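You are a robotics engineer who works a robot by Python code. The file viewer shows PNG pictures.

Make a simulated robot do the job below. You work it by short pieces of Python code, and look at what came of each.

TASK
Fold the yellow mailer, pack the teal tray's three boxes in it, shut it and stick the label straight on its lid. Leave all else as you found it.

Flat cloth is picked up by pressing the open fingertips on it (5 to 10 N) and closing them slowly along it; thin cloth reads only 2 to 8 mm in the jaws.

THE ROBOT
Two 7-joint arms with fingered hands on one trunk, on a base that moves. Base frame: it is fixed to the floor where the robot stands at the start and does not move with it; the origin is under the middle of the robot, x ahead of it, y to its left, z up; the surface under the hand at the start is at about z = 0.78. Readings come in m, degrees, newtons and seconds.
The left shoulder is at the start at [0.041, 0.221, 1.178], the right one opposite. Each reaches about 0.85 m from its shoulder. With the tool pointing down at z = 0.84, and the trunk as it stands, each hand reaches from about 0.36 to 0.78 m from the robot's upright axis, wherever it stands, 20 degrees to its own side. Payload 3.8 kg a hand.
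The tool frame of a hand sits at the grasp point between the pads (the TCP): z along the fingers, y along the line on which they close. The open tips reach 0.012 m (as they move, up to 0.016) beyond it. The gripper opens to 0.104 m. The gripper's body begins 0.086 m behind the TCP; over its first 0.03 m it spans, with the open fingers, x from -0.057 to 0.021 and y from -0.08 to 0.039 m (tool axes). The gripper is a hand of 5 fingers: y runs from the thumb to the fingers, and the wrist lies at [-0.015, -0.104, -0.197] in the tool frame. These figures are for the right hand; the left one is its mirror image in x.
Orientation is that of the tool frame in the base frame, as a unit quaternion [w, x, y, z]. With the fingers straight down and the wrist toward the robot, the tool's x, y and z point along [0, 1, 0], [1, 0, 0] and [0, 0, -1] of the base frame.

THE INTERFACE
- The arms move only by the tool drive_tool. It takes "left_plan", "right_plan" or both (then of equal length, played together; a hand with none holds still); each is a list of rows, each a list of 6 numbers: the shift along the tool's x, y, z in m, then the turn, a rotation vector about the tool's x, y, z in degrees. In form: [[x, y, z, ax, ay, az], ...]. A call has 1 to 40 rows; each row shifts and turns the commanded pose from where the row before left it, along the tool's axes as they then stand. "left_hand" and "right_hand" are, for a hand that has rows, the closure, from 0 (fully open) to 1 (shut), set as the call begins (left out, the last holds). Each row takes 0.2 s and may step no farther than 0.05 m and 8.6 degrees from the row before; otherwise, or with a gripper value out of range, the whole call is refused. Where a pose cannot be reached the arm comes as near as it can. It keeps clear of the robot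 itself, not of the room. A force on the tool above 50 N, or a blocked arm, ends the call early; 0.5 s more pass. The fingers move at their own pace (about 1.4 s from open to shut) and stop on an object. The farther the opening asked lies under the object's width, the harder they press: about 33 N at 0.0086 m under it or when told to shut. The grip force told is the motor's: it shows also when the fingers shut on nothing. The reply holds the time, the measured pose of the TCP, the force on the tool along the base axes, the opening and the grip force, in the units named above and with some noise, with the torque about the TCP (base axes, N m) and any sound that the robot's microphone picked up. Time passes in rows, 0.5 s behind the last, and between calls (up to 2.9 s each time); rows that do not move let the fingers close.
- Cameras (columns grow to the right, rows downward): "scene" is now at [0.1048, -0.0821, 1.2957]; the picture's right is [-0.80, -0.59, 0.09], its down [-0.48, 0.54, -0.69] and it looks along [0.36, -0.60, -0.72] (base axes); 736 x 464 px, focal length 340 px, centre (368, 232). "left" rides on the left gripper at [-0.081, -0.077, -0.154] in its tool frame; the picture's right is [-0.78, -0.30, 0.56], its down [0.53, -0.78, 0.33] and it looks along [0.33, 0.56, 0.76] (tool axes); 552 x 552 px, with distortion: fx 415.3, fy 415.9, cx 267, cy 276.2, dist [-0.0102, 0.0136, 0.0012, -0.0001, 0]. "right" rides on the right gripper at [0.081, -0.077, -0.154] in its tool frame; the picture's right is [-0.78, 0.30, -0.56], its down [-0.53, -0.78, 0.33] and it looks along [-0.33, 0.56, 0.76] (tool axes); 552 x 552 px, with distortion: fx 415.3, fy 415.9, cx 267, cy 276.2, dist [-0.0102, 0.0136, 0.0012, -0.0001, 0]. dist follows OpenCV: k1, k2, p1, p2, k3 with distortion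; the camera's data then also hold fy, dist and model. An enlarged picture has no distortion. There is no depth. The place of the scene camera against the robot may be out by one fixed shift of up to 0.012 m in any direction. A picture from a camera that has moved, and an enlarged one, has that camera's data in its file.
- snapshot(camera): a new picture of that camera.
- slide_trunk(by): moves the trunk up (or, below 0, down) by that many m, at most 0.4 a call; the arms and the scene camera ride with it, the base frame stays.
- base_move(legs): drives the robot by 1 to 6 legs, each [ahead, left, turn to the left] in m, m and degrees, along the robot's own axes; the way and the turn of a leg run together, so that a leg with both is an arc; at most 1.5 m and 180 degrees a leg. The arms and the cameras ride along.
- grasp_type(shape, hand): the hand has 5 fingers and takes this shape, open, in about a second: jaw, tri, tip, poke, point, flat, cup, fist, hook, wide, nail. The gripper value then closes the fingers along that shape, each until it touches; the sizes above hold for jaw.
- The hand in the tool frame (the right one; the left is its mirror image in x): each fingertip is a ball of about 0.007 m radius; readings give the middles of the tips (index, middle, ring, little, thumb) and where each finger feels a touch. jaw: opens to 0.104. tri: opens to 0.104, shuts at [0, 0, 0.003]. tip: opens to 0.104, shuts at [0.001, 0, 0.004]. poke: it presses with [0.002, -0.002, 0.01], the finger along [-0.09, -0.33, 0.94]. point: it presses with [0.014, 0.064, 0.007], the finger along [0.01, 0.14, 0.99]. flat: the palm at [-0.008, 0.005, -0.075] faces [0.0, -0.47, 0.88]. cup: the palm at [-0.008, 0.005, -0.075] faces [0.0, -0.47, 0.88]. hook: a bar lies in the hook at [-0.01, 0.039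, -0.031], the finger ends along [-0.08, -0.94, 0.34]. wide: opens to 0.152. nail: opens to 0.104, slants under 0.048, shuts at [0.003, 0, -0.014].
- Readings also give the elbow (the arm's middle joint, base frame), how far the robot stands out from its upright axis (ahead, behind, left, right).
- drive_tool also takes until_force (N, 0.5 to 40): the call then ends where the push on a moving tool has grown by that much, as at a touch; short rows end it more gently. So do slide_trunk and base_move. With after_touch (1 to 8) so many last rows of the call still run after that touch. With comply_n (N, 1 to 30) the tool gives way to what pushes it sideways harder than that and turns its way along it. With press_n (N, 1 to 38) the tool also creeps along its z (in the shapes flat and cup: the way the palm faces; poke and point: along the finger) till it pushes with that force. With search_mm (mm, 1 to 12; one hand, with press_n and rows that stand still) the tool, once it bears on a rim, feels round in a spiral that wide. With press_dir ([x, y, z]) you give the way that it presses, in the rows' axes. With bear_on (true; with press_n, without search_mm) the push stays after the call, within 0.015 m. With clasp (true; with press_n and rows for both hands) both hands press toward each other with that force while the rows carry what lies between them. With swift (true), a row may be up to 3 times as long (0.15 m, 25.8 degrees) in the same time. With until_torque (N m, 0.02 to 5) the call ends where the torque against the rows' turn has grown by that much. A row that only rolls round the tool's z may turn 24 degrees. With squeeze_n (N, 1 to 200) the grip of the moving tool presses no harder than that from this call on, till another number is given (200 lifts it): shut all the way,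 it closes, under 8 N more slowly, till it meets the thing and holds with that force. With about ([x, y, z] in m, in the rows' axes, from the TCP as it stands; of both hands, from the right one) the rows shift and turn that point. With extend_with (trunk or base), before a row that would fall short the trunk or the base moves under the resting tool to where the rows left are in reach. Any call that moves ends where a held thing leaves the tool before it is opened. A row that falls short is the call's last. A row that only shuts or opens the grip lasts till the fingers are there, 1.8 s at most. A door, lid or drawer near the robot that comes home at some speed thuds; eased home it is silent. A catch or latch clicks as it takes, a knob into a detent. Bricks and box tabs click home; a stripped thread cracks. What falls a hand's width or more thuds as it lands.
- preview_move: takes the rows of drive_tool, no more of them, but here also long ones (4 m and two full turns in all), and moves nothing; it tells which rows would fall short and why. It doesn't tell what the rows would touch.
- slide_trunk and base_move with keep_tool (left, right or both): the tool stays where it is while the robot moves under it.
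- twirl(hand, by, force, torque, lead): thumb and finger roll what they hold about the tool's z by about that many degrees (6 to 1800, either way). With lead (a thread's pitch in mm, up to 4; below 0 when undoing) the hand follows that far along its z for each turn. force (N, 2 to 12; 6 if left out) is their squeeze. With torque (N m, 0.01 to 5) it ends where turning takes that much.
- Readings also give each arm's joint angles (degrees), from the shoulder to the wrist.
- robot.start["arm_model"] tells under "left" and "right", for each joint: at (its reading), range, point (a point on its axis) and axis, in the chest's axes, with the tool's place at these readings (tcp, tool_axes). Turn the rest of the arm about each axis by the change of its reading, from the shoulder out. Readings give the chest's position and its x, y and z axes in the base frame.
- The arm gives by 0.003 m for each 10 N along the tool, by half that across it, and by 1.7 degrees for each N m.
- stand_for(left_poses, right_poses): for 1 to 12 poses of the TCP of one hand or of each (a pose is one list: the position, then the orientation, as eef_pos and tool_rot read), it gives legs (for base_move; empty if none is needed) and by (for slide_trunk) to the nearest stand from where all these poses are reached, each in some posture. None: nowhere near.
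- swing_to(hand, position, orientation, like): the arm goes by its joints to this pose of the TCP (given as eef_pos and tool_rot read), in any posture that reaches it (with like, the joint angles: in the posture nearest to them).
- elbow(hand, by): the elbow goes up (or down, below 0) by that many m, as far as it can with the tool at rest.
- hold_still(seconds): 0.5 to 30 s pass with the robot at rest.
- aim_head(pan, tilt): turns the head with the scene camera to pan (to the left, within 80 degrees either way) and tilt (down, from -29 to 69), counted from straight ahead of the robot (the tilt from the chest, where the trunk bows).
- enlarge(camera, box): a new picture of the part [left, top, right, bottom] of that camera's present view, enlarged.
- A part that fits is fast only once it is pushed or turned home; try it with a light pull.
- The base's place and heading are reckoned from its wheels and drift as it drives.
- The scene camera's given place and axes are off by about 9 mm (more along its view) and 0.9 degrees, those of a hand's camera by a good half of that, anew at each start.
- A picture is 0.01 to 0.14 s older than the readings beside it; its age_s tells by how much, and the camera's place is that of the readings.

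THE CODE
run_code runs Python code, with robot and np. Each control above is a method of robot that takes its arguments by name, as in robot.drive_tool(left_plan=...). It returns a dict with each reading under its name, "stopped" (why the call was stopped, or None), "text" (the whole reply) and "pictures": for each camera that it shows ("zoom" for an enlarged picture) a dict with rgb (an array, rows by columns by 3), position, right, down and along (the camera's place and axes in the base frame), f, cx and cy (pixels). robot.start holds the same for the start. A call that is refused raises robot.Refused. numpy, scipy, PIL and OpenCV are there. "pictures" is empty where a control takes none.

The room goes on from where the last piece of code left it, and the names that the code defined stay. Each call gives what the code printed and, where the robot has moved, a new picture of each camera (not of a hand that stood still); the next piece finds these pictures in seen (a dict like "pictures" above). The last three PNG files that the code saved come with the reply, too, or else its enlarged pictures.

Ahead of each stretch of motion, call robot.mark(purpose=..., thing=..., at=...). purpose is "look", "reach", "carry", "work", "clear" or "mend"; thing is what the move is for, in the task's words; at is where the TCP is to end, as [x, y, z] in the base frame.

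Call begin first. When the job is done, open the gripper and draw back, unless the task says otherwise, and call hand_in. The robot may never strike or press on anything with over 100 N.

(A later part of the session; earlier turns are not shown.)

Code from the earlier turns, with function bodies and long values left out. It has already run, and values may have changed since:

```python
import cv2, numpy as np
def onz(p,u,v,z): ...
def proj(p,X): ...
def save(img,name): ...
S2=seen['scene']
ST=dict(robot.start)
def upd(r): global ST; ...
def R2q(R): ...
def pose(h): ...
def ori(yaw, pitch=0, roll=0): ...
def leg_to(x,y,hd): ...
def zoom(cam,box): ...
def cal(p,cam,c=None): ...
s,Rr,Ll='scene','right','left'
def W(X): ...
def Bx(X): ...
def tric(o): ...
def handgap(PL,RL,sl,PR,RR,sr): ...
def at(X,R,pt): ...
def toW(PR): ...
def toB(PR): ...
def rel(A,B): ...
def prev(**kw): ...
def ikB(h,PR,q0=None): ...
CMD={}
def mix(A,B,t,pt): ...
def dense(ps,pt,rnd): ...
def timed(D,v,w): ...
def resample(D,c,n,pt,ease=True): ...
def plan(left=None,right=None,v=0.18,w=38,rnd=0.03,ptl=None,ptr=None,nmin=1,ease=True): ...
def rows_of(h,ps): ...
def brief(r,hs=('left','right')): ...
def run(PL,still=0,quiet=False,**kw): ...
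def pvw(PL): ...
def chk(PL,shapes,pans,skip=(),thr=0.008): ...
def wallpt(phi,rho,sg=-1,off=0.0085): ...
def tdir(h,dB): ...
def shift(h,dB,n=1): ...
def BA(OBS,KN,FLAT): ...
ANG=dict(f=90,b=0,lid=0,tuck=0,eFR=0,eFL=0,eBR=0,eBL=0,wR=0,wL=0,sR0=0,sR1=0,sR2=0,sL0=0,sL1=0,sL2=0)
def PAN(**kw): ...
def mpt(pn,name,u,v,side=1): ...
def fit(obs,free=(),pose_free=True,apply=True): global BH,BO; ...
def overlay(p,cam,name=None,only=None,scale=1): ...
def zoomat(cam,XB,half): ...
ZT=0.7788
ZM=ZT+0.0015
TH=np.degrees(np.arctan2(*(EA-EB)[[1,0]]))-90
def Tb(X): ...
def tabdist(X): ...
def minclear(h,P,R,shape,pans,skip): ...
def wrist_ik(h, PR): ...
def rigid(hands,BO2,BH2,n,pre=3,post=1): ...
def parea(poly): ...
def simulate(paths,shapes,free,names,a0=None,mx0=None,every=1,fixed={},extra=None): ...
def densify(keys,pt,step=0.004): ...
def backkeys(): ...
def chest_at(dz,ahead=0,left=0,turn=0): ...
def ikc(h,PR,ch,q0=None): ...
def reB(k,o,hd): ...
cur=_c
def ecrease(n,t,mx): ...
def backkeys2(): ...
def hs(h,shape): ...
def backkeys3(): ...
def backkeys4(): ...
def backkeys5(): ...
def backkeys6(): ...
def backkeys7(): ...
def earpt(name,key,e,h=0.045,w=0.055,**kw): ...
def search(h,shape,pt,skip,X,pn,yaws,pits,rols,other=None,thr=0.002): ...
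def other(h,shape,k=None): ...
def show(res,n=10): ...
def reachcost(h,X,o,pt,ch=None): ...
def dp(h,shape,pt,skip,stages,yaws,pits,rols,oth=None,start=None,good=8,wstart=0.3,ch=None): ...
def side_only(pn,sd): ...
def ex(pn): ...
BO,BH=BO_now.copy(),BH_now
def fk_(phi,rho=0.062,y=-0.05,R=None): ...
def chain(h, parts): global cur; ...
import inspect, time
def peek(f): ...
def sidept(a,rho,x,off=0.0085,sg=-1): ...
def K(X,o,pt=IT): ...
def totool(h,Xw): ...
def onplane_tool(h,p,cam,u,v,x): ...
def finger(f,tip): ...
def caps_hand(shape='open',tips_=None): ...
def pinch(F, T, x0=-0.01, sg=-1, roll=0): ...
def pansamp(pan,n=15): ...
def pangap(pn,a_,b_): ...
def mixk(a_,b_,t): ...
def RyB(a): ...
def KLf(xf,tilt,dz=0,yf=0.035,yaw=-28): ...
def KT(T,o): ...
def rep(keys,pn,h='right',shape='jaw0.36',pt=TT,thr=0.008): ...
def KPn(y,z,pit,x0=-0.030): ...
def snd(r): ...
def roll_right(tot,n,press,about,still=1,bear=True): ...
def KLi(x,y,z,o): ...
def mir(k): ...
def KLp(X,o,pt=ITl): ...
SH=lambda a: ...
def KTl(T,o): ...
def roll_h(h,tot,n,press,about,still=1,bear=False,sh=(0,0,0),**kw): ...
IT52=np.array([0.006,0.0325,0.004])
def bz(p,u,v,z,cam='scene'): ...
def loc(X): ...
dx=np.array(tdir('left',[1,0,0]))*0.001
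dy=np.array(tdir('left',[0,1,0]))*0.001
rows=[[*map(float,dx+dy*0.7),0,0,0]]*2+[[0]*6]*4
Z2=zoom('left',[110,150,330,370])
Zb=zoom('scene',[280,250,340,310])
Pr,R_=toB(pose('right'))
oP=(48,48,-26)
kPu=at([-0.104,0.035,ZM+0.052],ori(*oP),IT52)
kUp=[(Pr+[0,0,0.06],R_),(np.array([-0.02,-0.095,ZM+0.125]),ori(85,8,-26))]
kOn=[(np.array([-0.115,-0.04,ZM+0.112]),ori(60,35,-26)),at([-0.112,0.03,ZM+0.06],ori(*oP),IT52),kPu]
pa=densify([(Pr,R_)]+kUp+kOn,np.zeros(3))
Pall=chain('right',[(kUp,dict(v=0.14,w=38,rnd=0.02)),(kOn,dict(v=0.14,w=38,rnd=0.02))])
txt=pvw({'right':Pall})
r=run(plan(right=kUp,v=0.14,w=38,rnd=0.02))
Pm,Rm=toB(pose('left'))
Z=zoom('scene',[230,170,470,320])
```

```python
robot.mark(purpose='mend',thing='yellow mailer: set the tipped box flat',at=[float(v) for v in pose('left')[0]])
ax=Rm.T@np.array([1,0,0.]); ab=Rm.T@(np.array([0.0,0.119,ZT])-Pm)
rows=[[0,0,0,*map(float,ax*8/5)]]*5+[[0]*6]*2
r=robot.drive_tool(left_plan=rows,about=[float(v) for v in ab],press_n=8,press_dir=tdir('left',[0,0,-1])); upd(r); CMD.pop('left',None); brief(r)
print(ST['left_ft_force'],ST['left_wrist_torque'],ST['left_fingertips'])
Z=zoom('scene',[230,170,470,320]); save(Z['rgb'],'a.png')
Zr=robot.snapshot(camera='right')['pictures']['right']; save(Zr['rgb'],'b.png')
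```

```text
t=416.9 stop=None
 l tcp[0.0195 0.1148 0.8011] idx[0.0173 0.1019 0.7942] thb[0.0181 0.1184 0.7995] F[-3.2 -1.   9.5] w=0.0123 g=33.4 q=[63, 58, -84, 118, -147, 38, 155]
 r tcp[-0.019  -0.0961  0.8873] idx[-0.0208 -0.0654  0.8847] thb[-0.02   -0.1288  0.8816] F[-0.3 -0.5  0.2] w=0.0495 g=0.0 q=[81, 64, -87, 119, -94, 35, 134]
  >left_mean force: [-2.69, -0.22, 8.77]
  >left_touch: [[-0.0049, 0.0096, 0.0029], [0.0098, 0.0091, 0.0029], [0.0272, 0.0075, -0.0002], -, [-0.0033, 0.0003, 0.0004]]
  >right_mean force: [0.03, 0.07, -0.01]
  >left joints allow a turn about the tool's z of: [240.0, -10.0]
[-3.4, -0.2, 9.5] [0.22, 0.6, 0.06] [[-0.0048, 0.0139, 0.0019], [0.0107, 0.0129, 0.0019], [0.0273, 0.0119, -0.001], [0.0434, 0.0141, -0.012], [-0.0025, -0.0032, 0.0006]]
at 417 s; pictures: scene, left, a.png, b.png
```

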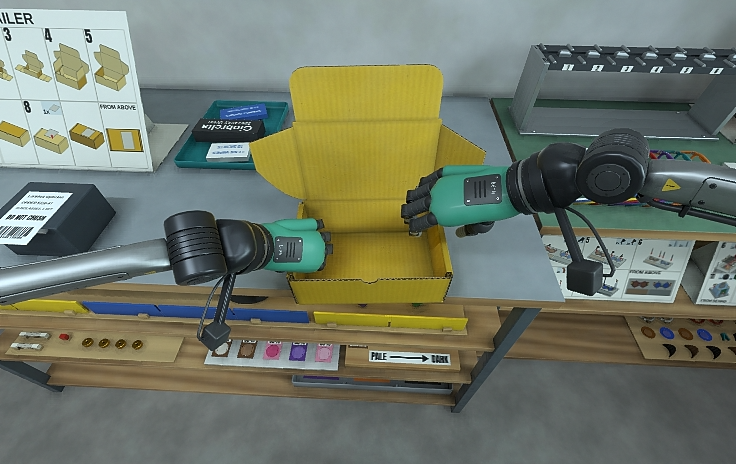

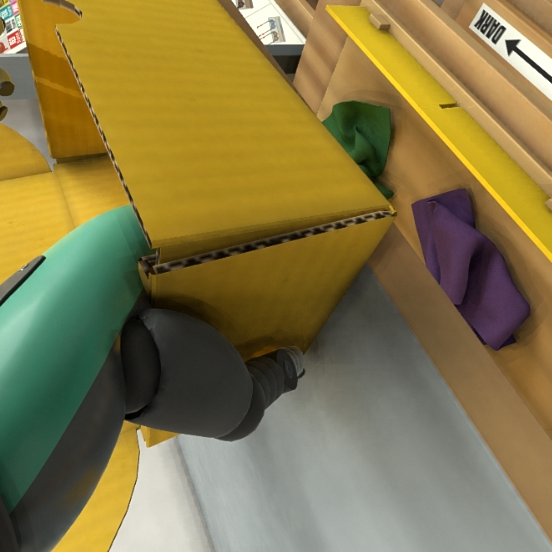

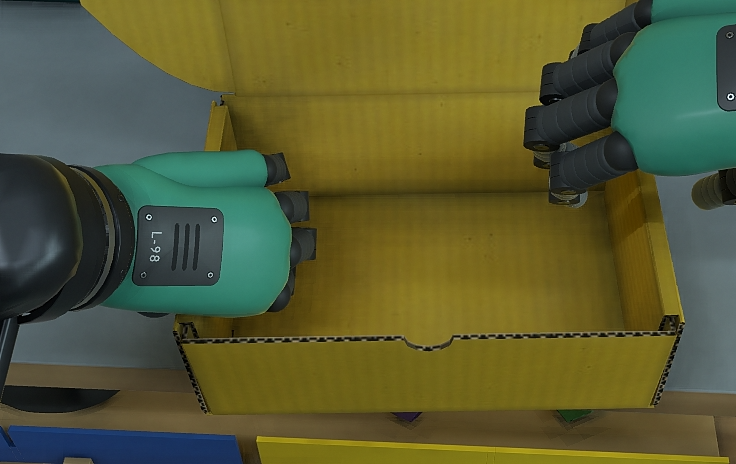

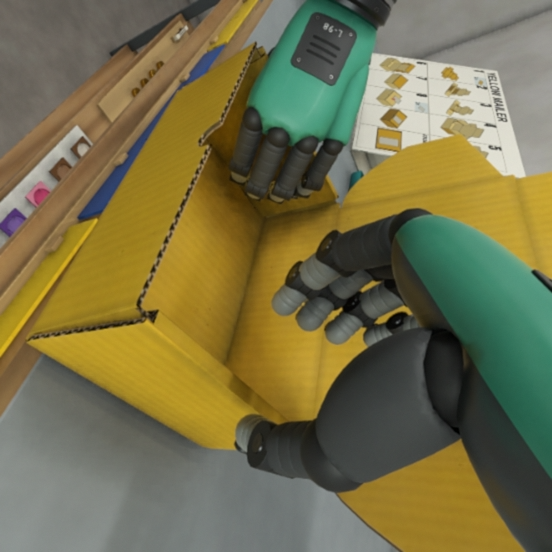

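```python
T1=zoom('scene',[165,92,295,176]); save(cv2.resize(T1['rgb'],None,fx=1.5,fy=1.5,interpolation=cv2.INTER_CUBIC),'a.png')
D1_=zoom('scene',[0,170,130,260]); save(D1_['rgb'],'b.png')
def tb(p,u,v,z,cam='scene',k=1.0): return np.round(Tb(onz(cal(p,cam),u/k,v/k,z)[None])[0],4)
print('robot',Tb(np.array([[*ST['robot x, y, heading'][:2],0]])), ST['robot x, y, heading'][2]-TH)
for n,(u,v) in dict(tray_nl=(176,163),tray_fl=(213,101),tray_fr=(288,103)).items(): print(n,tb(seen['scene'],u,v,ZT+0.02))
for n,(u,v) in dict(bench_nr=(565,298),bench_fr=(489,98)).items(): print(n,tb(seen['scene'],u,v,ZT))
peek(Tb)
```

```text
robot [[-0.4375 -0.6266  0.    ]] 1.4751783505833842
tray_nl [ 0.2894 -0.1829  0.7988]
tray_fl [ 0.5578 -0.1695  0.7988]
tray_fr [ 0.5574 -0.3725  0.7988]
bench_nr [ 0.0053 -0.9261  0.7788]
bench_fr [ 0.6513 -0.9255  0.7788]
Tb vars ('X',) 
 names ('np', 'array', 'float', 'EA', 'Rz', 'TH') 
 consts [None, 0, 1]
at 417 s; pictures: a.png, b.png
```

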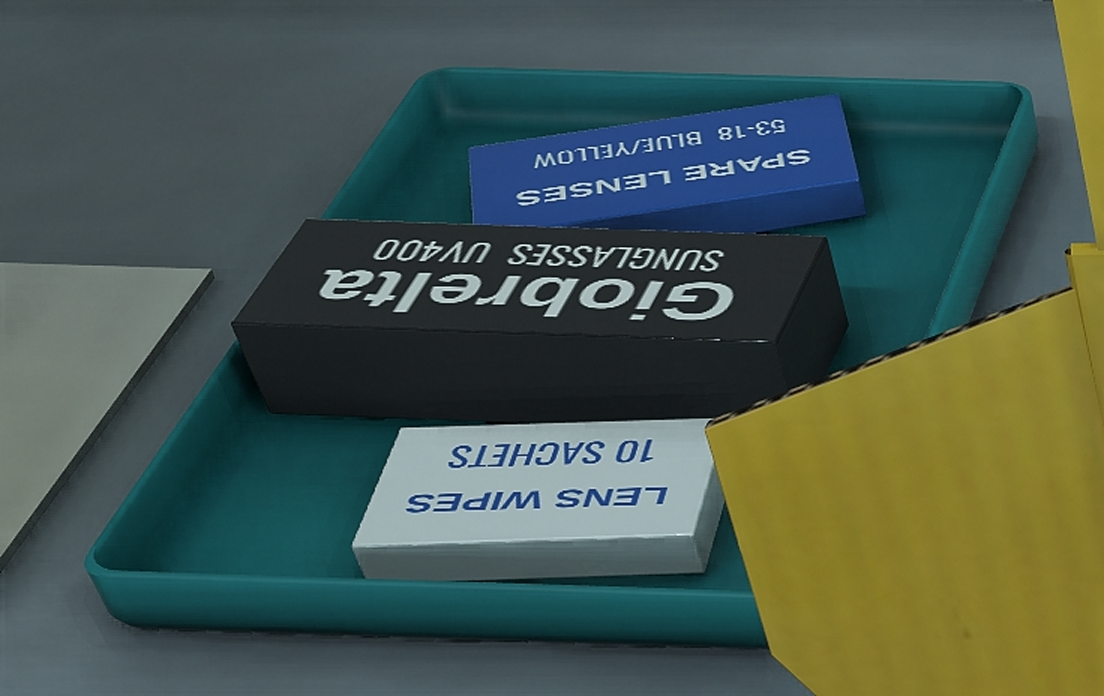

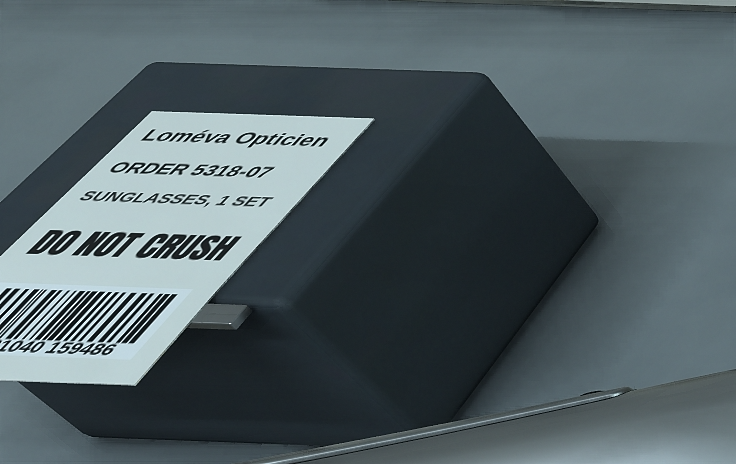

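```python
from scipy.optimize import least_squares
def Tw(X):
    X=np.atleast_2d(np.array(X,float)); o=Tb(np.zeros((1,3)))[0]; A=(Tb(np.eye(3))-o); return (X-o)@np.linalg.inv(A)
def corner(p,sx,sy,top,z0):
    x,y,a,L,Wd,H=p; c,s_=np.cos(np.radians(a)),np.sin(np.radians(a))
    u,v=sx*Wd/2,sy*L/2
    return np.array([x+c*u-s_*v,y+s_*u+c*v,z0+top*H])
def fitbox(obs,p0,z0=ZT+0.003,fix=None):
    def res(p):
        out=[]
        for pic,cam,u,v,sx,sy,top in obs:
            q=np.ravel(proj(cal(pic,cam),Tw(corner(p,sx,sy,top,z0))[0])); out+=[(q[0]-u)/pic['f']*700,(q[1]-v)/pic['f']*700]
        if fix: out+=[(p[i]-v)*1e4 for i,v in fix.items()]
        return out
    r_=least_squares(res,p0); return r_.x,np.round(np.abs(r_.fun).max(),2)
k=1.5
OB={'black':[(T1,s,231/k,323/k,-1,1,1),(T1,s,304/k,219/k,1,1,1),(T1,s,826/k,237/k,1,-1,1),(T1,s,776/k,341/k,-1,-1,1),(T1,s,270/k,412/k,-1,1,0),(T1,s,849/k,325/k,1,-1,0)],
'white':[(T1,s,352/k,548/k,-1,1,1),(T1,s,399/k,428/k,1,1,1),(T1,s,696/k,537/k,-1,-1,1),(T1,s,705/k,572/k,-1,-1,0),(T1,s,365/k,580/k,-1,1,0)],
'blue':[(T1,s,469/k,147/k,1,1,1),(T1,s,838/k,95/k,1,-1,1),(T1,s,859/k,181/k,-1,-1,1),(T1,s,866/k,216/k,-1,-1,0)]}
IT_={}
for n,o in OB.items():
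    IT_[n],e=fitbox(o,[0.4,-0.27,0,0.1,0.05,0.03]); print(n,np.round(IT_[n],4),e)
for n,(u,v) in dict(nl=(88,562),fl=(428,68),fr=(1030,84)).items(): print(n,tb(T1,u,v,ZT+0.025,k=1.5))
print('tray bottom nl',tb(T1,112,622,ZT,k=1.5))
for n,(u,v) in dict(fl=(151,111),fr=(374,119),nr=(135,385)).items(): print('label',n,tb(D1_,u,v,0.85))
print('disp',tb(D1_,598,222,ZT),tb(D1_,85,437,ZT),tb(D1_,487,73,0.85),tb(D1_,292,303,0.85))
```

```text
black [ 0.4208 -0.258  -0.5193  0.1559  0.0546  0.0294] 0.19
white [ 0.3494 -0.2784  5.8784  0.0915  0.0549  0.0111] 0.47
blue [ 0.5155 -0.2627 19.9995  0.1153  0.0566  0.0119] 0.27
nl [ 0.2937 -0.1789  0.8038]
fl [ 0.5528 -0.1785  0.8038]
fr [ 0.5525 -0.3735  0.8038]
tray bottom nl [ 0.3004 -0.1717  0.7788]
label fl [ 0.1323 -0.009   0.85  ]
label fr [ 0.1322 -0.0874  0.85  ]
label nr [ 0.0157 -0.0888  0.85  ]
disp [ 0.1542 -0.1128  0.7788] [0.0461 0.0065 0.7788] [ 0.1571 -0.1121  0.85  ] [ 0.0496 -0.114   0.85  ]
at 417 s; pictures: none, as the robot has not moved
```

```python
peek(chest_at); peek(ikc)
for dz in (0,-0.05,-0.1,-0.15,-0.2,-0.225): 
    c=chest_at(dz); print(dz,[np.round(x,3).tolist() for x in c] if isinstance(c,tuple) else c)
def Rzd(a): a=np.radians(a); return np.array([[np.cos(a),-np.sin(a),0],[np.sin(a),np.cos(a),0],[0,0,1]])
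def TW(X,yaw=0,pit=0,rol=0): return (Tw(X)[0],Rzd(TH)@ori(yaw,pit,rol))
def p7(PR): return [float(v) for v in PR[0]]+[float(v) for v in R2q(PR[1])]
gr=[TW([0.421,-0.258,ZT+0.022]),TW([0.349,-0.278,ZT+0.014],6),TW([0.515,-0.263,ZT+0.014],20),TW([0.515,-0.263,ZT+0.1],20)]
for bx in (0.12,0.2):
    r_=robot.stand_for(left_poses=[p7(g) for g in gr+[TW([bx,-0.58,ZT+0.025]),TW([bx,-0.58,ZT+0.13])]]); print(bx,r_['text'])
r_=robot.stand_for(left_poses=[p7(g) for g in gr]); print(r_['text'])
r_=robot.stand_for(right_poses=[p7(g) for g in gr+[TW([0.2,-0.58,ZT+0.025]),TW([0.2,-0.58,ZT+0.13])]]); print(r_['text'])
```

```text
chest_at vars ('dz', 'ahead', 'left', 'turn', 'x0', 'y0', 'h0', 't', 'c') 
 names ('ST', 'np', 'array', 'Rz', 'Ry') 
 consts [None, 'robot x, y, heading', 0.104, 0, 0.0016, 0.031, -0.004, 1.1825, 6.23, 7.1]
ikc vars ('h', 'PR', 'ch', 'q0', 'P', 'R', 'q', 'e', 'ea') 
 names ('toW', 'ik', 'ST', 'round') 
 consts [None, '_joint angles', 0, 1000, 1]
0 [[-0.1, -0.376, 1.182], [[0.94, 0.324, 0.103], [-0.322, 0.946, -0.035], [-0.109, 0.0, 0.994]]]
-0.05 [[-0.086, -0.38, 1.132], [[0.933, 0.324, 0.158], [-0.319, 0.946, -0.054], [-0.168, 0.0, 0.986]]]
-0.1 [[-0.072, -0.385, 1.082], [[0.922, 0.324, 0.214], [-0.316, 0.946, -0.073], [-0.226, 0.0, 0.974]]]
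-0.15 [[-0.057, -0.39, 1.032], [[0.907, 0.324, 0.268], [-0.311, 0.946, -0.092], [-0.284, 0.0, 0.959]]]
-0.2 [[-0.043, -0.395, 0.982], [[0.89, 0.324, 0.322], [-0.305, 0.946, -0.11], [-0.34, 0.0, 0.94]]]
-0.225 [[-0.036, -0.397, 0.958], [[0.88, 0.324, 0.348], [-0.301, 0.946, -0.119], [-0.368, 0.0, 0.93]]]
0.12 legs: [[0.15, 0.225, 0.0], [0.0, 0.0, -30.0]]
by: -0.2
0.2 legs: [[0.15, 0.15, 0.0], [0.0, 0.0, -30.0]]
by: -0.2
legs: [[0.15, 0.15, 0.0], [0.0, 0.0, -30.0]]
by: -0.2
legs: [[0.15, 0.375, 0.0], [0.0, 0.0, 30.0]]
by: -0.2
at 417 s; pictures: scene
```

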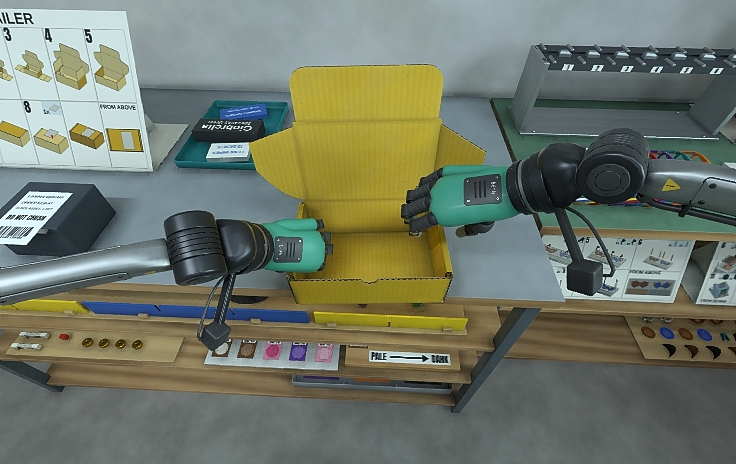

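```python
print(robot.start.get('stands out'), robot.start.get('robot x, y, heading'))
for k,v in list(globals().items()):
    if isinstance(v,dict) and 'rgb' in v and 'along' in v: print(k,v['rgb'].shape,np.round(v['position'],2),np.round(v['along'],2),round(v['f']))
Zs=zoom('scene',[200,280,600,464]); save(Zs['rgb'],'a.png')
```

```text
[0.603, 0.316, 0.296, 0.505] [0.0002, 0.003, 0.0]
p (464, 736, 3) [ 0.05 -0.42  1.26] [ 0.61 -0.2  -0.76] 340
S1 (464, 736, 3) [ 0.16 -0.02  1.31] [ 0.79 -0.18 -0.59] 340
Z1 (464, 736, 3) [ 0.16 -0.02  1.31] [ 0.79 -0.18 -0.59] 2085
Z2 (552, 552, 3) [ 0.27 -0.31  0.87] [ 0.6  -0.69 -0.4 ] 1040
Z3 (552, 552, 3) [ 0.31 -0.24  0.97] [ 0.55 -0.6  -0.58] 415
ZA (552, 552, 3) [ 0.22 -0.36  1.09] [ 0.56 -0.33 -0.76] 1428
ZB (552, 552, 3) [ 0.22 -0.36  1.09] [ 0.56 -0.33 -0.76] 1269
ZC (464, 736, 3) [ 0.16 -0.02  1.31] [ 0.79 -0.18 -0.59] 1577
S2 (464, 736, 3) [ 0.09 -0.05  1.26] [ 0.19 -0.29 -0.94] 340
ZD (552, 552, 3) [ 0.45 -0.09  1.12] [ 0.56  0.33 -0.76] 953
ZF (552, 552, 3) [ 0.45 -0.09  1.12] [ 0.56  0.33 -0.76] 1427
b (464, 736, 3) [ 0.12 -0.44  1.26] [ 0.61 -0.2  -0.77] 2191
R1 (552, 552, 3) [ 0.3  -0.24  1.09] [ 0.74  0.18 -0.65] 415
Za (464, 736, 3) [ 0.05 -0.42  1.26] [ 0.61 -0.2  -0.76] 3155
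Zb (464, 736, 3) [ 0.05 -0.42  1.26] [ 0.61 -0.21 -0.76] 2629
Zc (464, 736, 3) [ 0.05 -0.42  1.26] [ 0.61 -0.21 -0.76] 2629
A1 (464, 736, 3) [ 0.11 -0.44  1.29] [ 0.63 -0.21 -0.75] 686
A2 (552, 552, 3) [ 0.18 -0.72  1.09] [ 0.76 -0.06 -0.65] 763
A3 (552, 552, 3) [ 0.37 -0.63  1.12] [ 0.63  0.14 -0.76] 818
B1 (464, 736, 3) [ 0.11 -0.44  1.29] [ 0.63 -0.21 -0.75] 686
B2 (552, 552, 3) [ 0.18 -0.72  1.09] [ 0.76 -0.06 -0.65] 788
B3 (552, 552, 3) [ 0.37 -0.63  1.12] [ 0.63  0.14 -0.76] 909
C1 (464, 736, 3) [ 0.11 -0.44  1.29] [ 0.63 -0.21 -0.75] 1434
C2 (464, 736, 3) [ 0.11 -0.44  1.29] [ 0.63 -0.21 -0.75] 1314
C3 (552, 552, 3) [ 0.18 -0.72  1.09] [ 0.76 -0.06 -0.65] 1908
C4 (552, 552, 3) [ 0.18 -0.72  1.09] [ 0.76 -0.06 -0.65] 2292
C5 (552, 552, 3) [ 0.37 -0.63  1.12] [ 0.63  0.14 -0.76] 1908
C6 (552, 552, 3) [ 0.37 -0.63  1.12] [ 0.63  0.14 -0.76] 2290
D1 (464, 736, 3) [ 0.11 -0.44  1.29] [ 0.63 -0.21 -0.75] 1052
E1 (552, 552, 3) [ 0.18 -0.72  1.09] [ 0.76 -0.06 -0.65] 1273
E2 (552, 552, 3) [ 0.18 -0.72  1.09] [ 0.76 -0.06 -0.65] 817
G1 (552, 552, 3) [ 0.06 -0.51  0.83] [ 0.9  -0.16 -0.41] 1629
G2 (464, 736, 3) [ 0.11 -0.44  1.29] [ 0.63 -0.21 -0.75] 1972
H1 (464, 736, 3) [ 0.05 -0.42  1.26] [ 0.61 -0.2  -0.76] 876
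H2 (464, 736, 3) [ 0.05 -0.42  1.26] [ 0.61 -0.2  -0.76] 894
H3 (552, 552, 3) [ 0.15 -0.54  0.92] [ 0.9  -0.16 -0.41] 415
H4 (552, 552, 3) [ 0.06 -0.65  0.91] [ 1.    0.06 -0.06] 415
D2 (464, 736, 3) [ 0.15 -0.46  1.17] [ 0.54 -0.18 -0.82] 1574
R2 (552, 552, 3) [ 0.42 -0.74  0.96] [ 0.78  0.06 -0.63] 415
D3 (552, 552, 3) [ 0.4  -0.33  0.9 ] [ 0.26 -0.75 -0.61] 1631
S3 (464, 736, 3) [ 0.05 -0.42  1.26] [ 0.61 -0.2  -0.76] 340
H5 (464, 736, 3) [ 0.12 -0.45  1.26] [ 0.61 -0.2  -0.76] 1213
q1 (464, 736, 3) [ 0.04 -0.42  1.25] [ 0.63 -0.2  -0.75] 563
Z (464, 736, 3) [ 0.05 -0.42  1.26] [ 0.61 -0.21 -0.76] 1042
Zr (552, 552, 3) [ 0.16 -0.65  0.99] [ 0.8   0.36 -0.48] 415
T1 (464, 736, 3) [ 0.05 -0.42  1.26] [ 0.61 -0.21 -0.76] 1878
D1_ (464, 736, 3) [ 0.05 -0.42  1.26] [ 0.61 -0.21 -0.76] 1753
at 417 s; pictures: a.png
```

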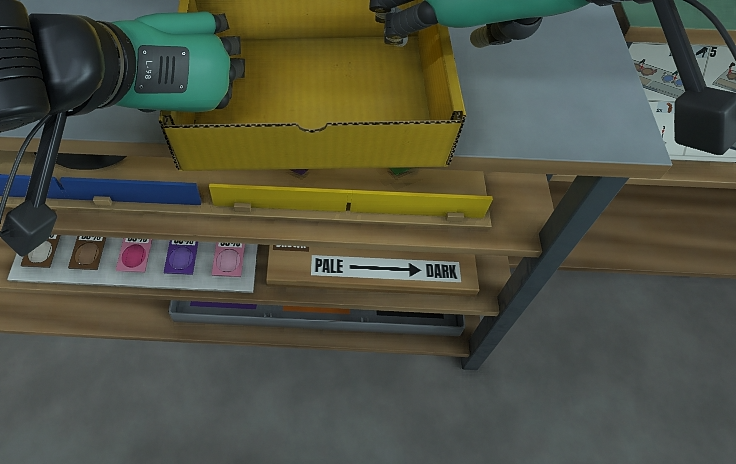

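```python
save(S2['rgb'],'a.png')
print('leg foot',tb(Zs,470,368,0.0),tb(Zs,462,367,0.0),tb(Zs,478,369,0.0))
for z in (0.1,0.15,0.2): print(z,'lowest shelf front',tb(Zs,300,349,z),tb(Zs,462,354,z))
print(Tb(np.array([[0,0,0.]])))
```

```text
leg foot [ 0.0238 -0.9061  0.    ] [ 0.0248 -0.8917  0.    ] [ 0.0229 -0.9205  0.    ]
0.1 lowest shelf front [ 0.0148 -0.5973  0.1   ] [ 0.0202 -0.8728  0.1   ]
0.15 lowest shelf front [ 0.0018 -0.5985  0.15  ] [ 0.0069 -0.8621  0.15  ]
0.2 lowest shelf front [-0.0113 -0.5997  0.2   ] [-0.0063 -0.8514  0.2   ]
[[-0.473  -0.2438  0.    ]]
at 417 s; pictures: a.png
```

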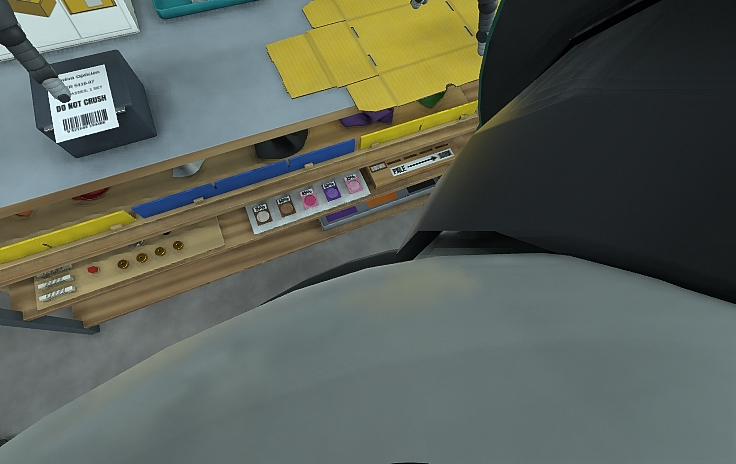

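```python
for z in (0.05,0.3,0.6,0.9):
    print(z,[np.round(onz(cal(S2,'scene'),u,v,z)[:2],3).tolist() for u,v in ((265,302),(310,276),(360,258),(398,249),(415,231))])
save(np.clip(cv2.resize(S2['rgb'][200:340,230:520],None,fx=3,fy=3,interpolation=cv2.INTER_CUBIC).astype(float)*1.8,0,255).astype(np.uint8),'a.png')
print(robot.start['text'][:3000])
```

```text
0.05 [[0.403, 0.019], [0.367, -0.153], [0.294, -0.331], [0.222, -0.46], [0.228, -0.561]]
0.3 [[0.336, 0.006], [0.308, -0.131], [0.25, -0.272], [0.193, -0.374], [0.198, -0.454]]
0.6 [[0.257, -0.01], [0.237, -0.104], [0.197, -0.201], [0.158, -0.271], [0.162, -0.326]]
0.9 [[0.177, -0.026], [0.166, -0.077], [0.145, -0.13], [0.123, -0.168], [0.125, -0.198]]
time: 0.0
left_eef_pos: [0.5273, -0.013, 0.9644]
left_tool_rot: [0.0, 0.707, 0.707, 0.0]
left_ft_force: [-0.3, 0.1, 0.9]
left_wrist_torque: [-0.05, 0.0, 0.0]
left_gripper_width: 0.1035
left_grasp_force: 0.1
left_shape: jaw
left_fingertips: [[-0.0061, 0.058, 0.0033], [0.0112, 0.0593, 0.0043], [0.0276, 0.0594, 0.0001], [0.0436, 0.0568, -0.0184], [0.0001, -0.0593, 0.0022]]
left_joint angles: [50.9, 5.7, -43.4, 101.3, 9.6, -102.8, 45.1]
left_elbow: [0.2607, 0.23, 0.9827]
right_eef_pos: [0.2978, -0.439, 0.936]
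right_tool_rot: [0.0, 0.707, 0.707, 0.0]
right_ft_force: [0.3, -0.1, 0.3]
right_wrist_torque: [0.03, -0.02, 0.01]
right_gripper_width: 0.1038
right_grasp_force: 0.1
right_shape: jaw
right_fingertips: [[0.0058, 0.0575, 0.0037], [-0.0105, 0.0581, 0.0041], [-0.0281, 0.0586, 0.0002], [-0.043, 0.057, -0.0195], [0.0005, -0.0589, 0.0022]]
right_joint angles: [22.5, 143.4, -60.7, 137.4, 58.2, 2.4, 54.9]
right_elbow: [-0.0062, -0.4142, 1.394]
trunk travel left (down, up): [-0.254, 0.202]
robot x, y, heading: [0.0002, 0.003, 0.0]
stands out: [0.603, 0.316, 0.296, 0.505]
chest position: [0.0016, 0.0001, 1.1821]
chest axes: [[0.9941, 0.0, -0.1086], [0.0, 1.0, 0.0001], [0.1086, -0.0001, 0.9941]]
head pan, tilt: [-53.7, 42.4]
at 417 s; pictures: a.png
```

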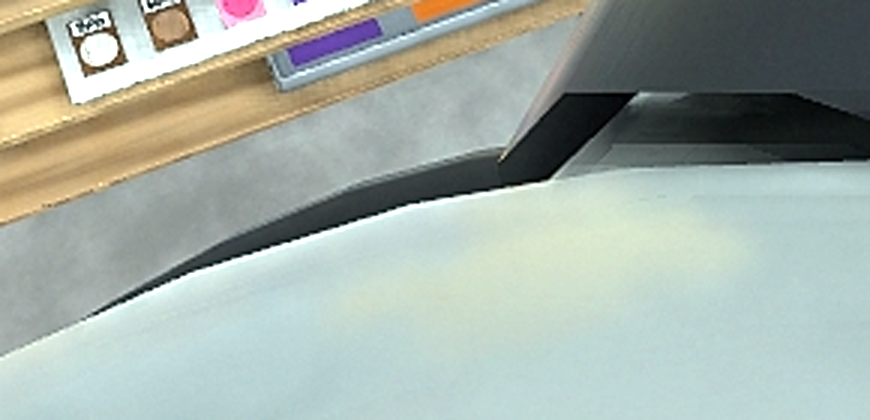

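```python
ANG.update(sL0=90,sL1=90,sL2=90)
Z=zoom('scene',[230,60,500,330])
Zq=zoom('scene',[230,170,470,320])
obs=[(Zq,s,186,341,('front',0.111,0.0778,0)),(Zq,s,676,333,('front',-0.111,0.0778,0)),(Zq,s,205,412,('outL',-0.0735,0,0)),(Zq,s,656,406,('outR',-0.0735,0,0)),(Zq,s,222,97,('back',0.111,0.0778,1)),(Zq,s,176,333,('outL',-0.0735,0.0785,0)),(Zq,s,682,324,('outR',-0.0735,0.0785,0)),(Zq,s,213,102,('outL',0.0735,0.0785,0))]
fit(obs,free=('f','b'))
print(Tb(W(np.array([[0,0,ZT]]))),BH-TH)
BO2=Tw([0.185,-0.60,0])[0]; BO2[2]=0; BH2=TH
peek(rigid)
def RB(X,yaw=0,pit=0,rol=0):
    x0,y0,h0=ST['robot x, y, heading']; return (np.array([x0,y0,0])+Rzd(h0)@np.array(X,float),Rzd(h0)@ori(yaw,pit,rol))
for X,o in [([0.34,-0.33,0.93],(10,-15,0)),([0.36,-0.35,0.92],(20,-20,0)),([0.36,-0.33,0.92],(45,-20,0)),([0.33,-0.36,0.92],(60,-20,0)),([0.33,-0.38,0.92],(70,-10,0))]:
    k=RB(X,*o); cam=k[0]+k[1]@np.array([0.081,-0.077,-0.154]); al=Rzd(-ST['robot x, y, heading'][2])@k[1]@np.array([-0.33,0.56,0.76])
    Rc=np.array([[-0.78,0.30,-0.56],[-0.53,-0.78,0.33],[-0.33,0.56,0.76]])
    pts=[]
    for q_ in ([0.32,0,0.25],[0.32,-0.3,0.25],[0.2,-0.3,0.25],[0.4,0,0.25]):
        v=Rc@(k[1].T@(RB(q_)[0]-cam)); pts.append(np.round([267+415*v[0]/v[2],276+415*v[1]/v[2]]).tolist())
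    print(X,o,ikB('right',toB(k)),np.round(al,2),pts)
```

```text
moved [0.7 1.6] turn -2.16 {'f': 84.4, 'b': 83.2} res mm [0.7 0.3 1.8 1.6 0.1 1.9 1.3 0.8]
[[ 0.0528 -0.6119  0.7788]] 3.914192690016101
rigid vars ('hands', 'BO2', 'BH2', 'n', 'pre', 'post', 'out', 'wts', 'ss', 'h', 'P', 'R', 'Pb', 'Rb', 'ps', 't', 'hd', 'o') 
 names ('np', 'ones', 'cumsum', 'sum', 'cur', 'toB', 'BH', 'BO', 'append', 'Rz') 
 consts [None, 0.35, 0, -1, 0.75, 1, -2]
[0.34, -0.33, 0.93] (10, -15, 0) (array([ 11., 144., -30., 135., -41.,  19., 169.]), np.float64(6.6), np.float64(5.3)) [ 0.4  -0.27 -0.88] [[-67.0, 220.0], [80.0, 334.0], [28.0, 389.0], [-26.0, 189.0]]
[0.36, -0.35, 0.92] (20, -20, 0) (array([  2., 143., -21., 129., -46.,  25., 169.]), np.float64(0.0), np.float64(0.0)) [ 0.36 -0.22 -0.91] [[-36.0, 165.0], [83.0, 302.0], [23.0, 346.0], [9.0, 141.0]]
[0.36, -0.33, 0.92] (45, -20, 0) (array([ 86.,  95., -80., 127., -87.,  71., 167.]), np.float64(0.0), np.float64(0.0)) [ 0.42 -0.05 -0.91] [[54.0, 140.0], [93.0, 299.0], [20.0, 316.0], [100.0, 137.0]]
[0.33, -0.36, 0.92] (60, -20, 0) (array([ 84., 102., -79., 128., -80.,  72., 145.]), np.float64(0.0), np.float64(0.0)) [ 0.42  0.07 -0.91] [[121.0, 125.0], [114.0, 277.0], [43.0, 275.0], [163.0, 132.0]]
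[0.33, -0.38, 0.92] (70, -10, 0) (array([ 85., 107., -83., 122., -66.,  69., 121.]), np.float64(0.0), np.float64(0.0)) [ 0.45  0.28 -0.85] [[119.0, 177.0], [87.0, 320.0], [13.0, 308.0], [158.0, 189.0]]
at 417 s; pictures: 476_zoom.png, 477_zoom.png
```

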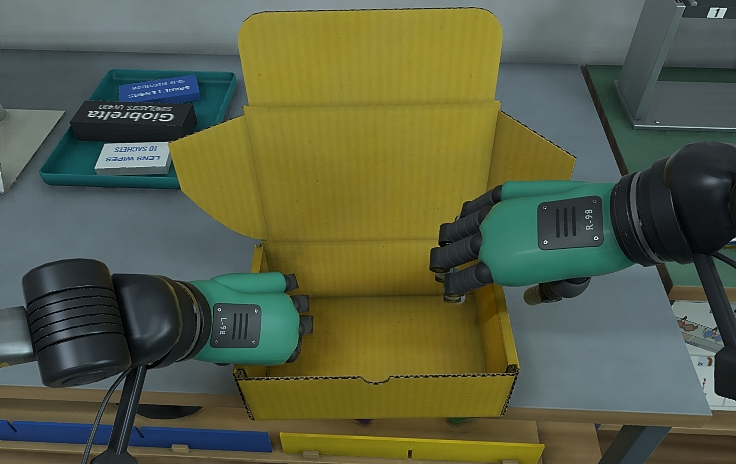

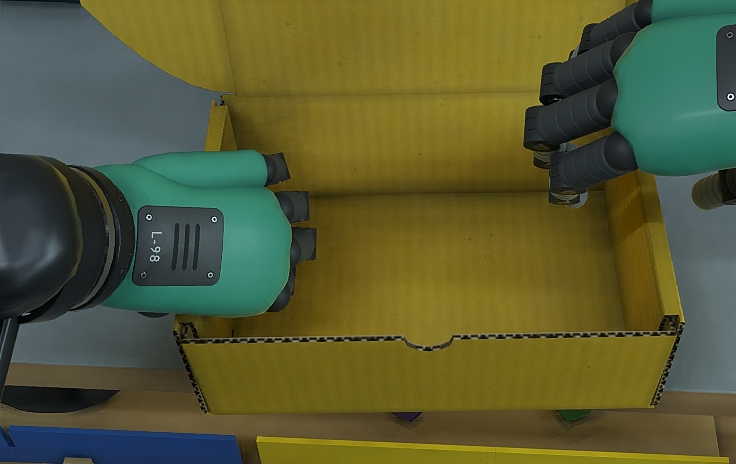

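```python
CMD.clear()
kPark=RB([0.34,-0.36,0.94],65,-18,0)
PR_=plan(right=[toB(kPark)],v=0.14,w=30)['right']
n=max(len(PR_),12)
PLs=rigid(['left'],BO2,BH2,n,pre=1,post=0); print(type(PLs),{k:len(v) for k,v in PLs.items()},len(PR_))
PR_=PR_+[PR_[-1]]*(len(PLs['left'])-len(PR_))
PP={'left':PLs['left'],'right':PR_}
for a_,b_ in zip(PP['left'],PP['right']): print(np.round(Tb(a_[0][None])[0],3),np.round(Tb(b_[0][None])[0],3))
print(pvw(PP))
```

```text
<class 'dict'> {'left': 14} 13
[ 0.06  -0.497  0.801] [ 0.039 -0.72   0.889]
[ 0.064 -0.497  0.801] [ 0.03  -0.739  0.893]
[ 0.073 -0.496  0.801] [ 0.018 -0.763  0.897]
[ 0.086 -0.495  0.801] [ 0.007 -0.786  0.902]
[ 0.098 -0.494  0.801] [-0.005 -0.809  0.907]
[ 0.111 -0.493  0.801] [-0.017 -0.833  0.911]
[ 0.123 -0.492  0.801] [-0.028 -0.856  0.916]
[ 0.136 -0.491  0.801] [-0.04  -0.88   0.921]
[ 0.148 -0.49   0.801] [-0.051 -0.903  0.925]
[ 0.161 -0.489  0.801] [-0.063 -0.926  0.93 ]
[ 0.173 -0.488  0.801] [-0.074 -0.95   0.934]
[ 0.186 -0.487  0.801] [-0.084 -0.968  0.938]
[ 0.195 -0.486  0.801] [-0.088 -0.978  0.94 ]
[ 0.2   -0.486  0.801] [-0.088 -0.978  0.94 ]
14 rows: every row is in reach
at 417 s; pictures: scene
```

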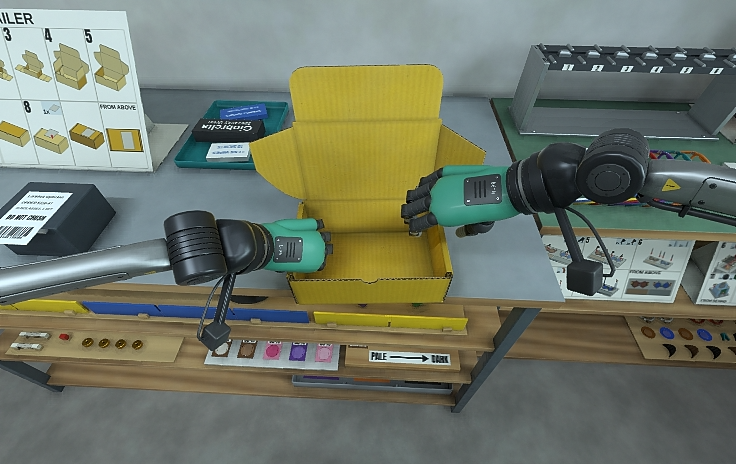

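```python
robot.mark(purpose='carry',thing='yellow mailer: slide it fully onto the bench',at=[float(v) for v in PP['left'][-1][0]])
r=run(PP)
```

```text
t=420.8 stop=None
 l tcp[0.1557 0.1171 0.8034] idx[0.1539 0.1046 0.796 ] thb[0.1544 0.1207 0.8019] F[-2.5 -0.4  4.9] w=0.0124 g=32.7 q=[73, 42, -85, 84, -110, 30, 118]
 r tcp[-0.1659 -0.3539  0.9437] idx[-0.159  -0.3265  0.9314] thb[-0.1802 -0.383   0.9513] F[0.1 0.3 0.5] w=0.0495 g=0.0 q=[92, 100, -82, 126, -76, 77, 139]
  >left_touch: [[-0.0047, 0.0104, 0.0026], [0.0108, 0.0095, 0.0025], [0.027, 0.0067, 0.0002], -, [-0.0023, -0.0004, 0.0005]]
  >left joints allow a turn about the tool's z of: [240.0, -40.0]
  >right joints allow a turn about the tool's z of: [20.0, -230.0]
at 421 s; pictures: scene, right, left
```

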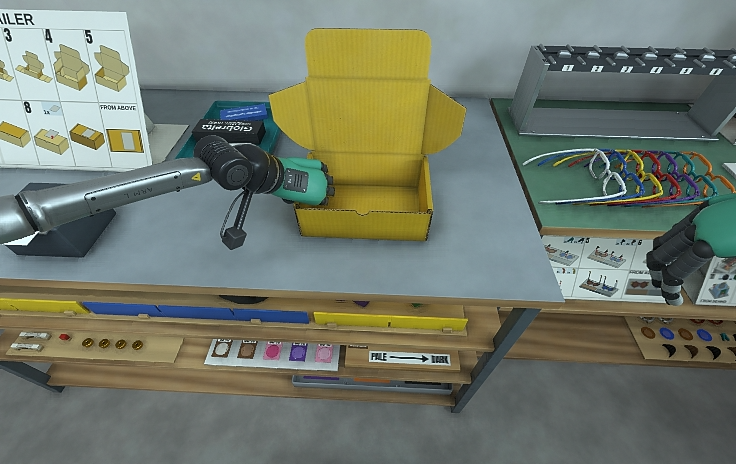

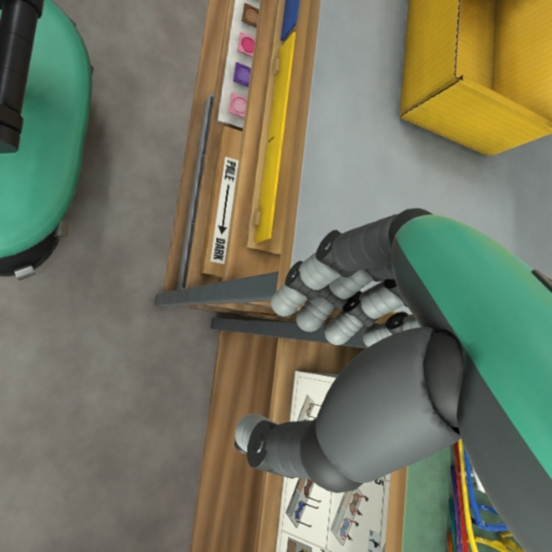

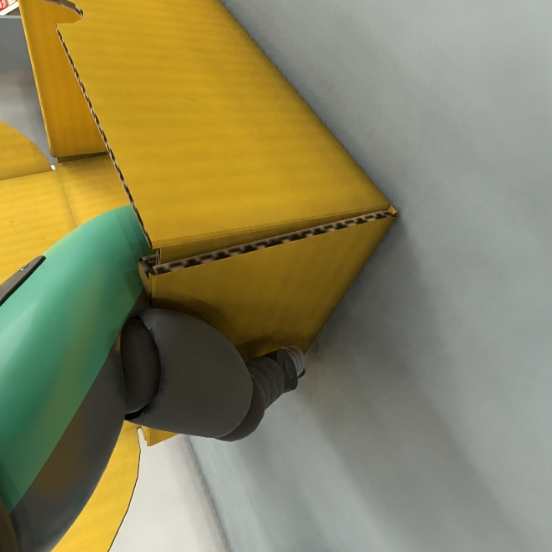

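```python
Zr=seen['right']
def toRob(X):
    x0,y0,h0=ST['robot x, y, heading']; return Rzd(-h0)@(np.array(X)-[x0,y0,0])
for z in (0.05,0.12,0.2,0.26):
    print(z,[np.round(toRob(onz(cal(Zr,'right'),u,v,z))[:2],3).tolist() for u,v in ((55,0),(80,35),(92,72),(88,130),(78,180),(66,232),(45,262),(25,278),(0,277))])
print([tb(Zr,u,v,z,'right') for u,v,z in ((156,300,0),(165,285,0.1),(207,10,0.1),(165,285,0.15),(207,10,0.15))])
Zz=zoom('right',[0,0,300,300]); save(Zz['rgb'],'a.png')
```

```text
0.05 [[0.113, 0.392], [0.177, 0.327], [0.217, 0.244], [0.229, 0.095], [0.225, -0.033], [0.217, -0.162], [0.185, -0.239], [0.151, -0.28], [0.104, -0.285]]
0.12 [[0.122, 0.344], [0.182, 0.283], [0.219, 0.205], [0.23, 0.066], [0.226, -0.054], [0.219, -0.174], [0.189, -0.246], [0.158, -0.285], [0.114, -0.289]]
0.2 [[0.132, 0.288], [0.187, 0.232], [0.221, 0.16], [0.231, 0.032], [0.228, -0.078], [0.222, -0.188], [0.194, -0.254], [0.165, -0.29], [0.124, -0.294]]
0.26 [[0.14, 0.246], [0.191, 0.194], [0.223, 0.127], [0.232, 0.007], [0.229, -0.095], [0.224, -0.199], [0.197, -0.26], [0.17, -0.294], [0.133, -0.297]]
[array([ 0.0223, -0.9074,  0.    ]), array([ 0.0198, -0.8739,  0.1   ]), array([ 0.0174, -0.1233,  0.1   ]), array([ 0.01  , -0.8786,  0.15  ]), array([ 0.0077, -0.1649,  0.15  ])]
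at 421 s; pictures: a.png
```

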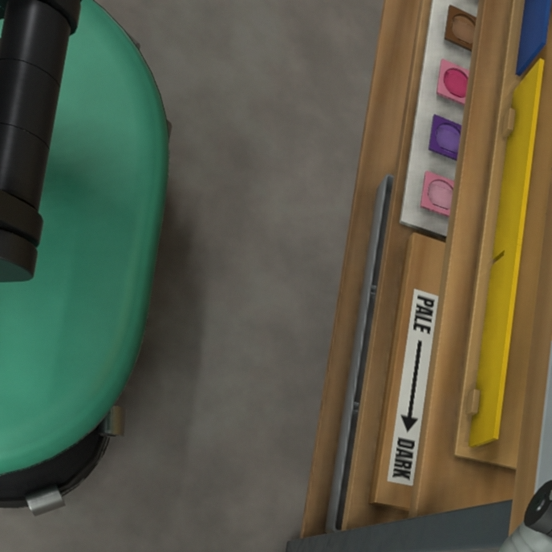

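```python
for z in (0.3,0.4,0.5,0.6,0.7,0.8,0.9):
    print(z,[np.round(toRob(onz(cal(Zr,'right'),u,v,z))[:2],3).tolist() for u,v in ((44,0),(22,120),(18,150),(0,152))])
print(ST['stands out'],ST['chest position'],toRob(ST['chest position']),ST['trunk travel left (down, up)'],toRob(ST['left_elbow']),toRob(ST['right_elbow']))
save(np.clip(zoom('right',[0,0,160,200])['rgb'].astype(float)*2,0,255).astype(np.uint8),'a.png')
```

```text
0.3 [[0.128, 0.21], [0.128, -0.023], [0.13, -0.078], [0.105, -0.088]]
0.4 [[0.143, 0.142], [0.143, -0.063], [0.145, -0.111], [0.123, -0.12]]
0.5 [[0.158, 0.073], [0.158, -0.103], [0.159, -0.144], [0.14, -0.152]]
0.6 [[0.172, 0.005], [0.172, -0.143], [0.174, -0.177], [0.158, -0.184]]
0.7 [[0.187, -0.064], [0.187, -0.183], [0.188, -0.21], [0.176, -0.216]]
0.8 [[0.202, -0.132], [0.202, -0.223], [0.203, -0.244], [0.193, -0.248]]
0.9 [[0.217, -0.201], [0.217, -0.262], [0.217, -0.277], [0.211, -0.28]]
[0.673, 0.369, 0.464, 0.578] [-0.0914, -0.3749, 1.1556] [ 0.0093 -0.0007  1.1556] [-0.228, 0.229] [0.2657 0.3955 1.0518] [ 0.0306 -0.5135  1.1565]
at 421 s; pictures: a.png
```

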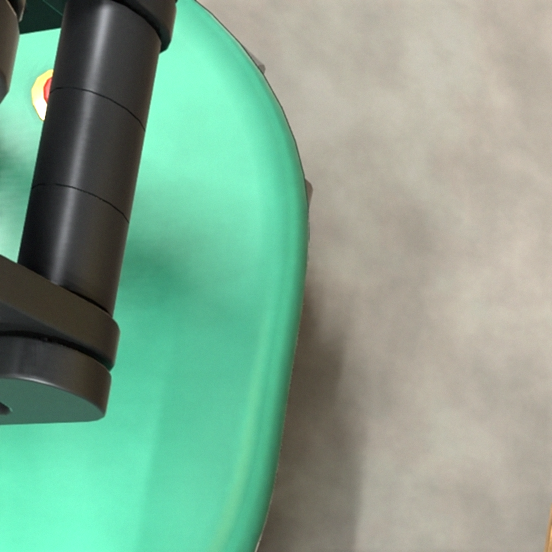

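```python
BO_old,BH_old=BO.copy(),BH
BO=BO2.copy(); BH=BH2
CMD.clear()
Pl,Rl=toB(pose('left')); print(Pl)
kL=[(Pl+[-0.004,-0.002,0.095],Rl),toB(RB([0.55,0.27,1.10],-12,15,0))]
kR=[toB(RB([0.44,-0.33,1.13],45,35,0))]
PP=plan(left=kL,right=kR,v=0.17,w=38,rnd=0.03)
PP={h:[cur(h)]+list(v) for h,v in PP.items()}
print(chk({'left':PP['left'][2:]},{'left':'jaw0.6','right':'jaw0.52'},PAN(),thr=0.012))
print(pvw(PP))
x0,y0,h0=ST['robot x, y, heading']
tgt=Tw([-0.275,-0.525,0])[0]; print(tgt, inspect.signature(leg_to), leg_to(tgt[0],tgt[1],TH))
```

```text
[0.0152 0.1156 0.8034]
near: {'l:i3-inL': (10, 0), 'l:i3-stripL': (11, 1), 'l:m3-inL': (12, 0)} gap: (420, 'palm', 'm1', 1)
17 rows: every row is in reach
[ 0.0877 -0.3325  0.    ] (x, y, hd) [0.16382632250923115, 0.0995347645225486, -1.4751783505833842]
at 421 s; pictures: scene
```

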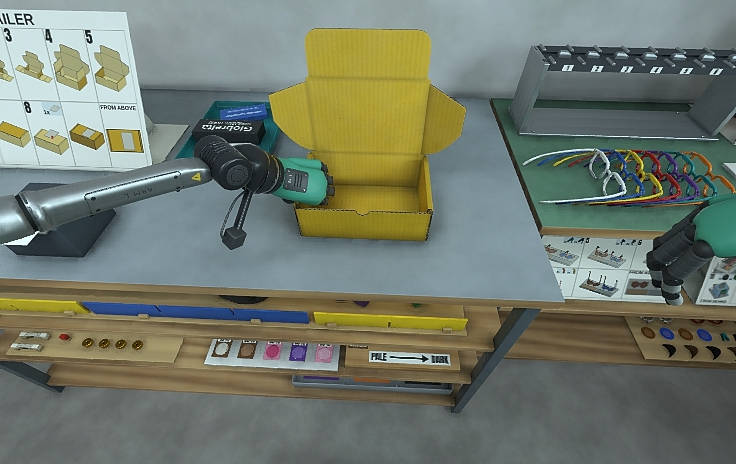

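```python
robot.mark(purpose='clear',thing='yellow mailer',at=[float(v) for v in PP['left'][-1][0]])
r=run(PP,left_hand=0.58,squeeze_n=200)
Z=zoom('scene',[260,20,480,250]); overlay(Z,'scene','a.png',scale=1.5)
Zq=zoom('scene',[285,140,445,245]); save(Zq['rgb'],'b.png')
```

```text
t=427.4 stop=None
 l tcp[-0.0849  0.2587  1.0967] idx[-0.0582  0.2477  1.1004] thb[-0.1123  0.2637  1.0851] F[-0.   0.3 -0.1] w=0.0433 g=0.2 q=[50, 14, 10, 117, -154, 108, 173]
 r tcp[-0.175  -0.3486  1.1297] idx[-0.1616 -0.325   1.1444] thb[-0.1921 -0.3674  1.1082] F[-0.5  0.1  0.1] w=0.0495 g=0.1 q=[108, 108, -84, 117, -38, 48, 132]
  >left joints allow a turn about the tool's z of: [360.0, 0.0]
  >right joints allow a turn about the tool's z of: [30.0, -330.0]
at 427 s; pictures: scene, right, left, a.png, b.png
```

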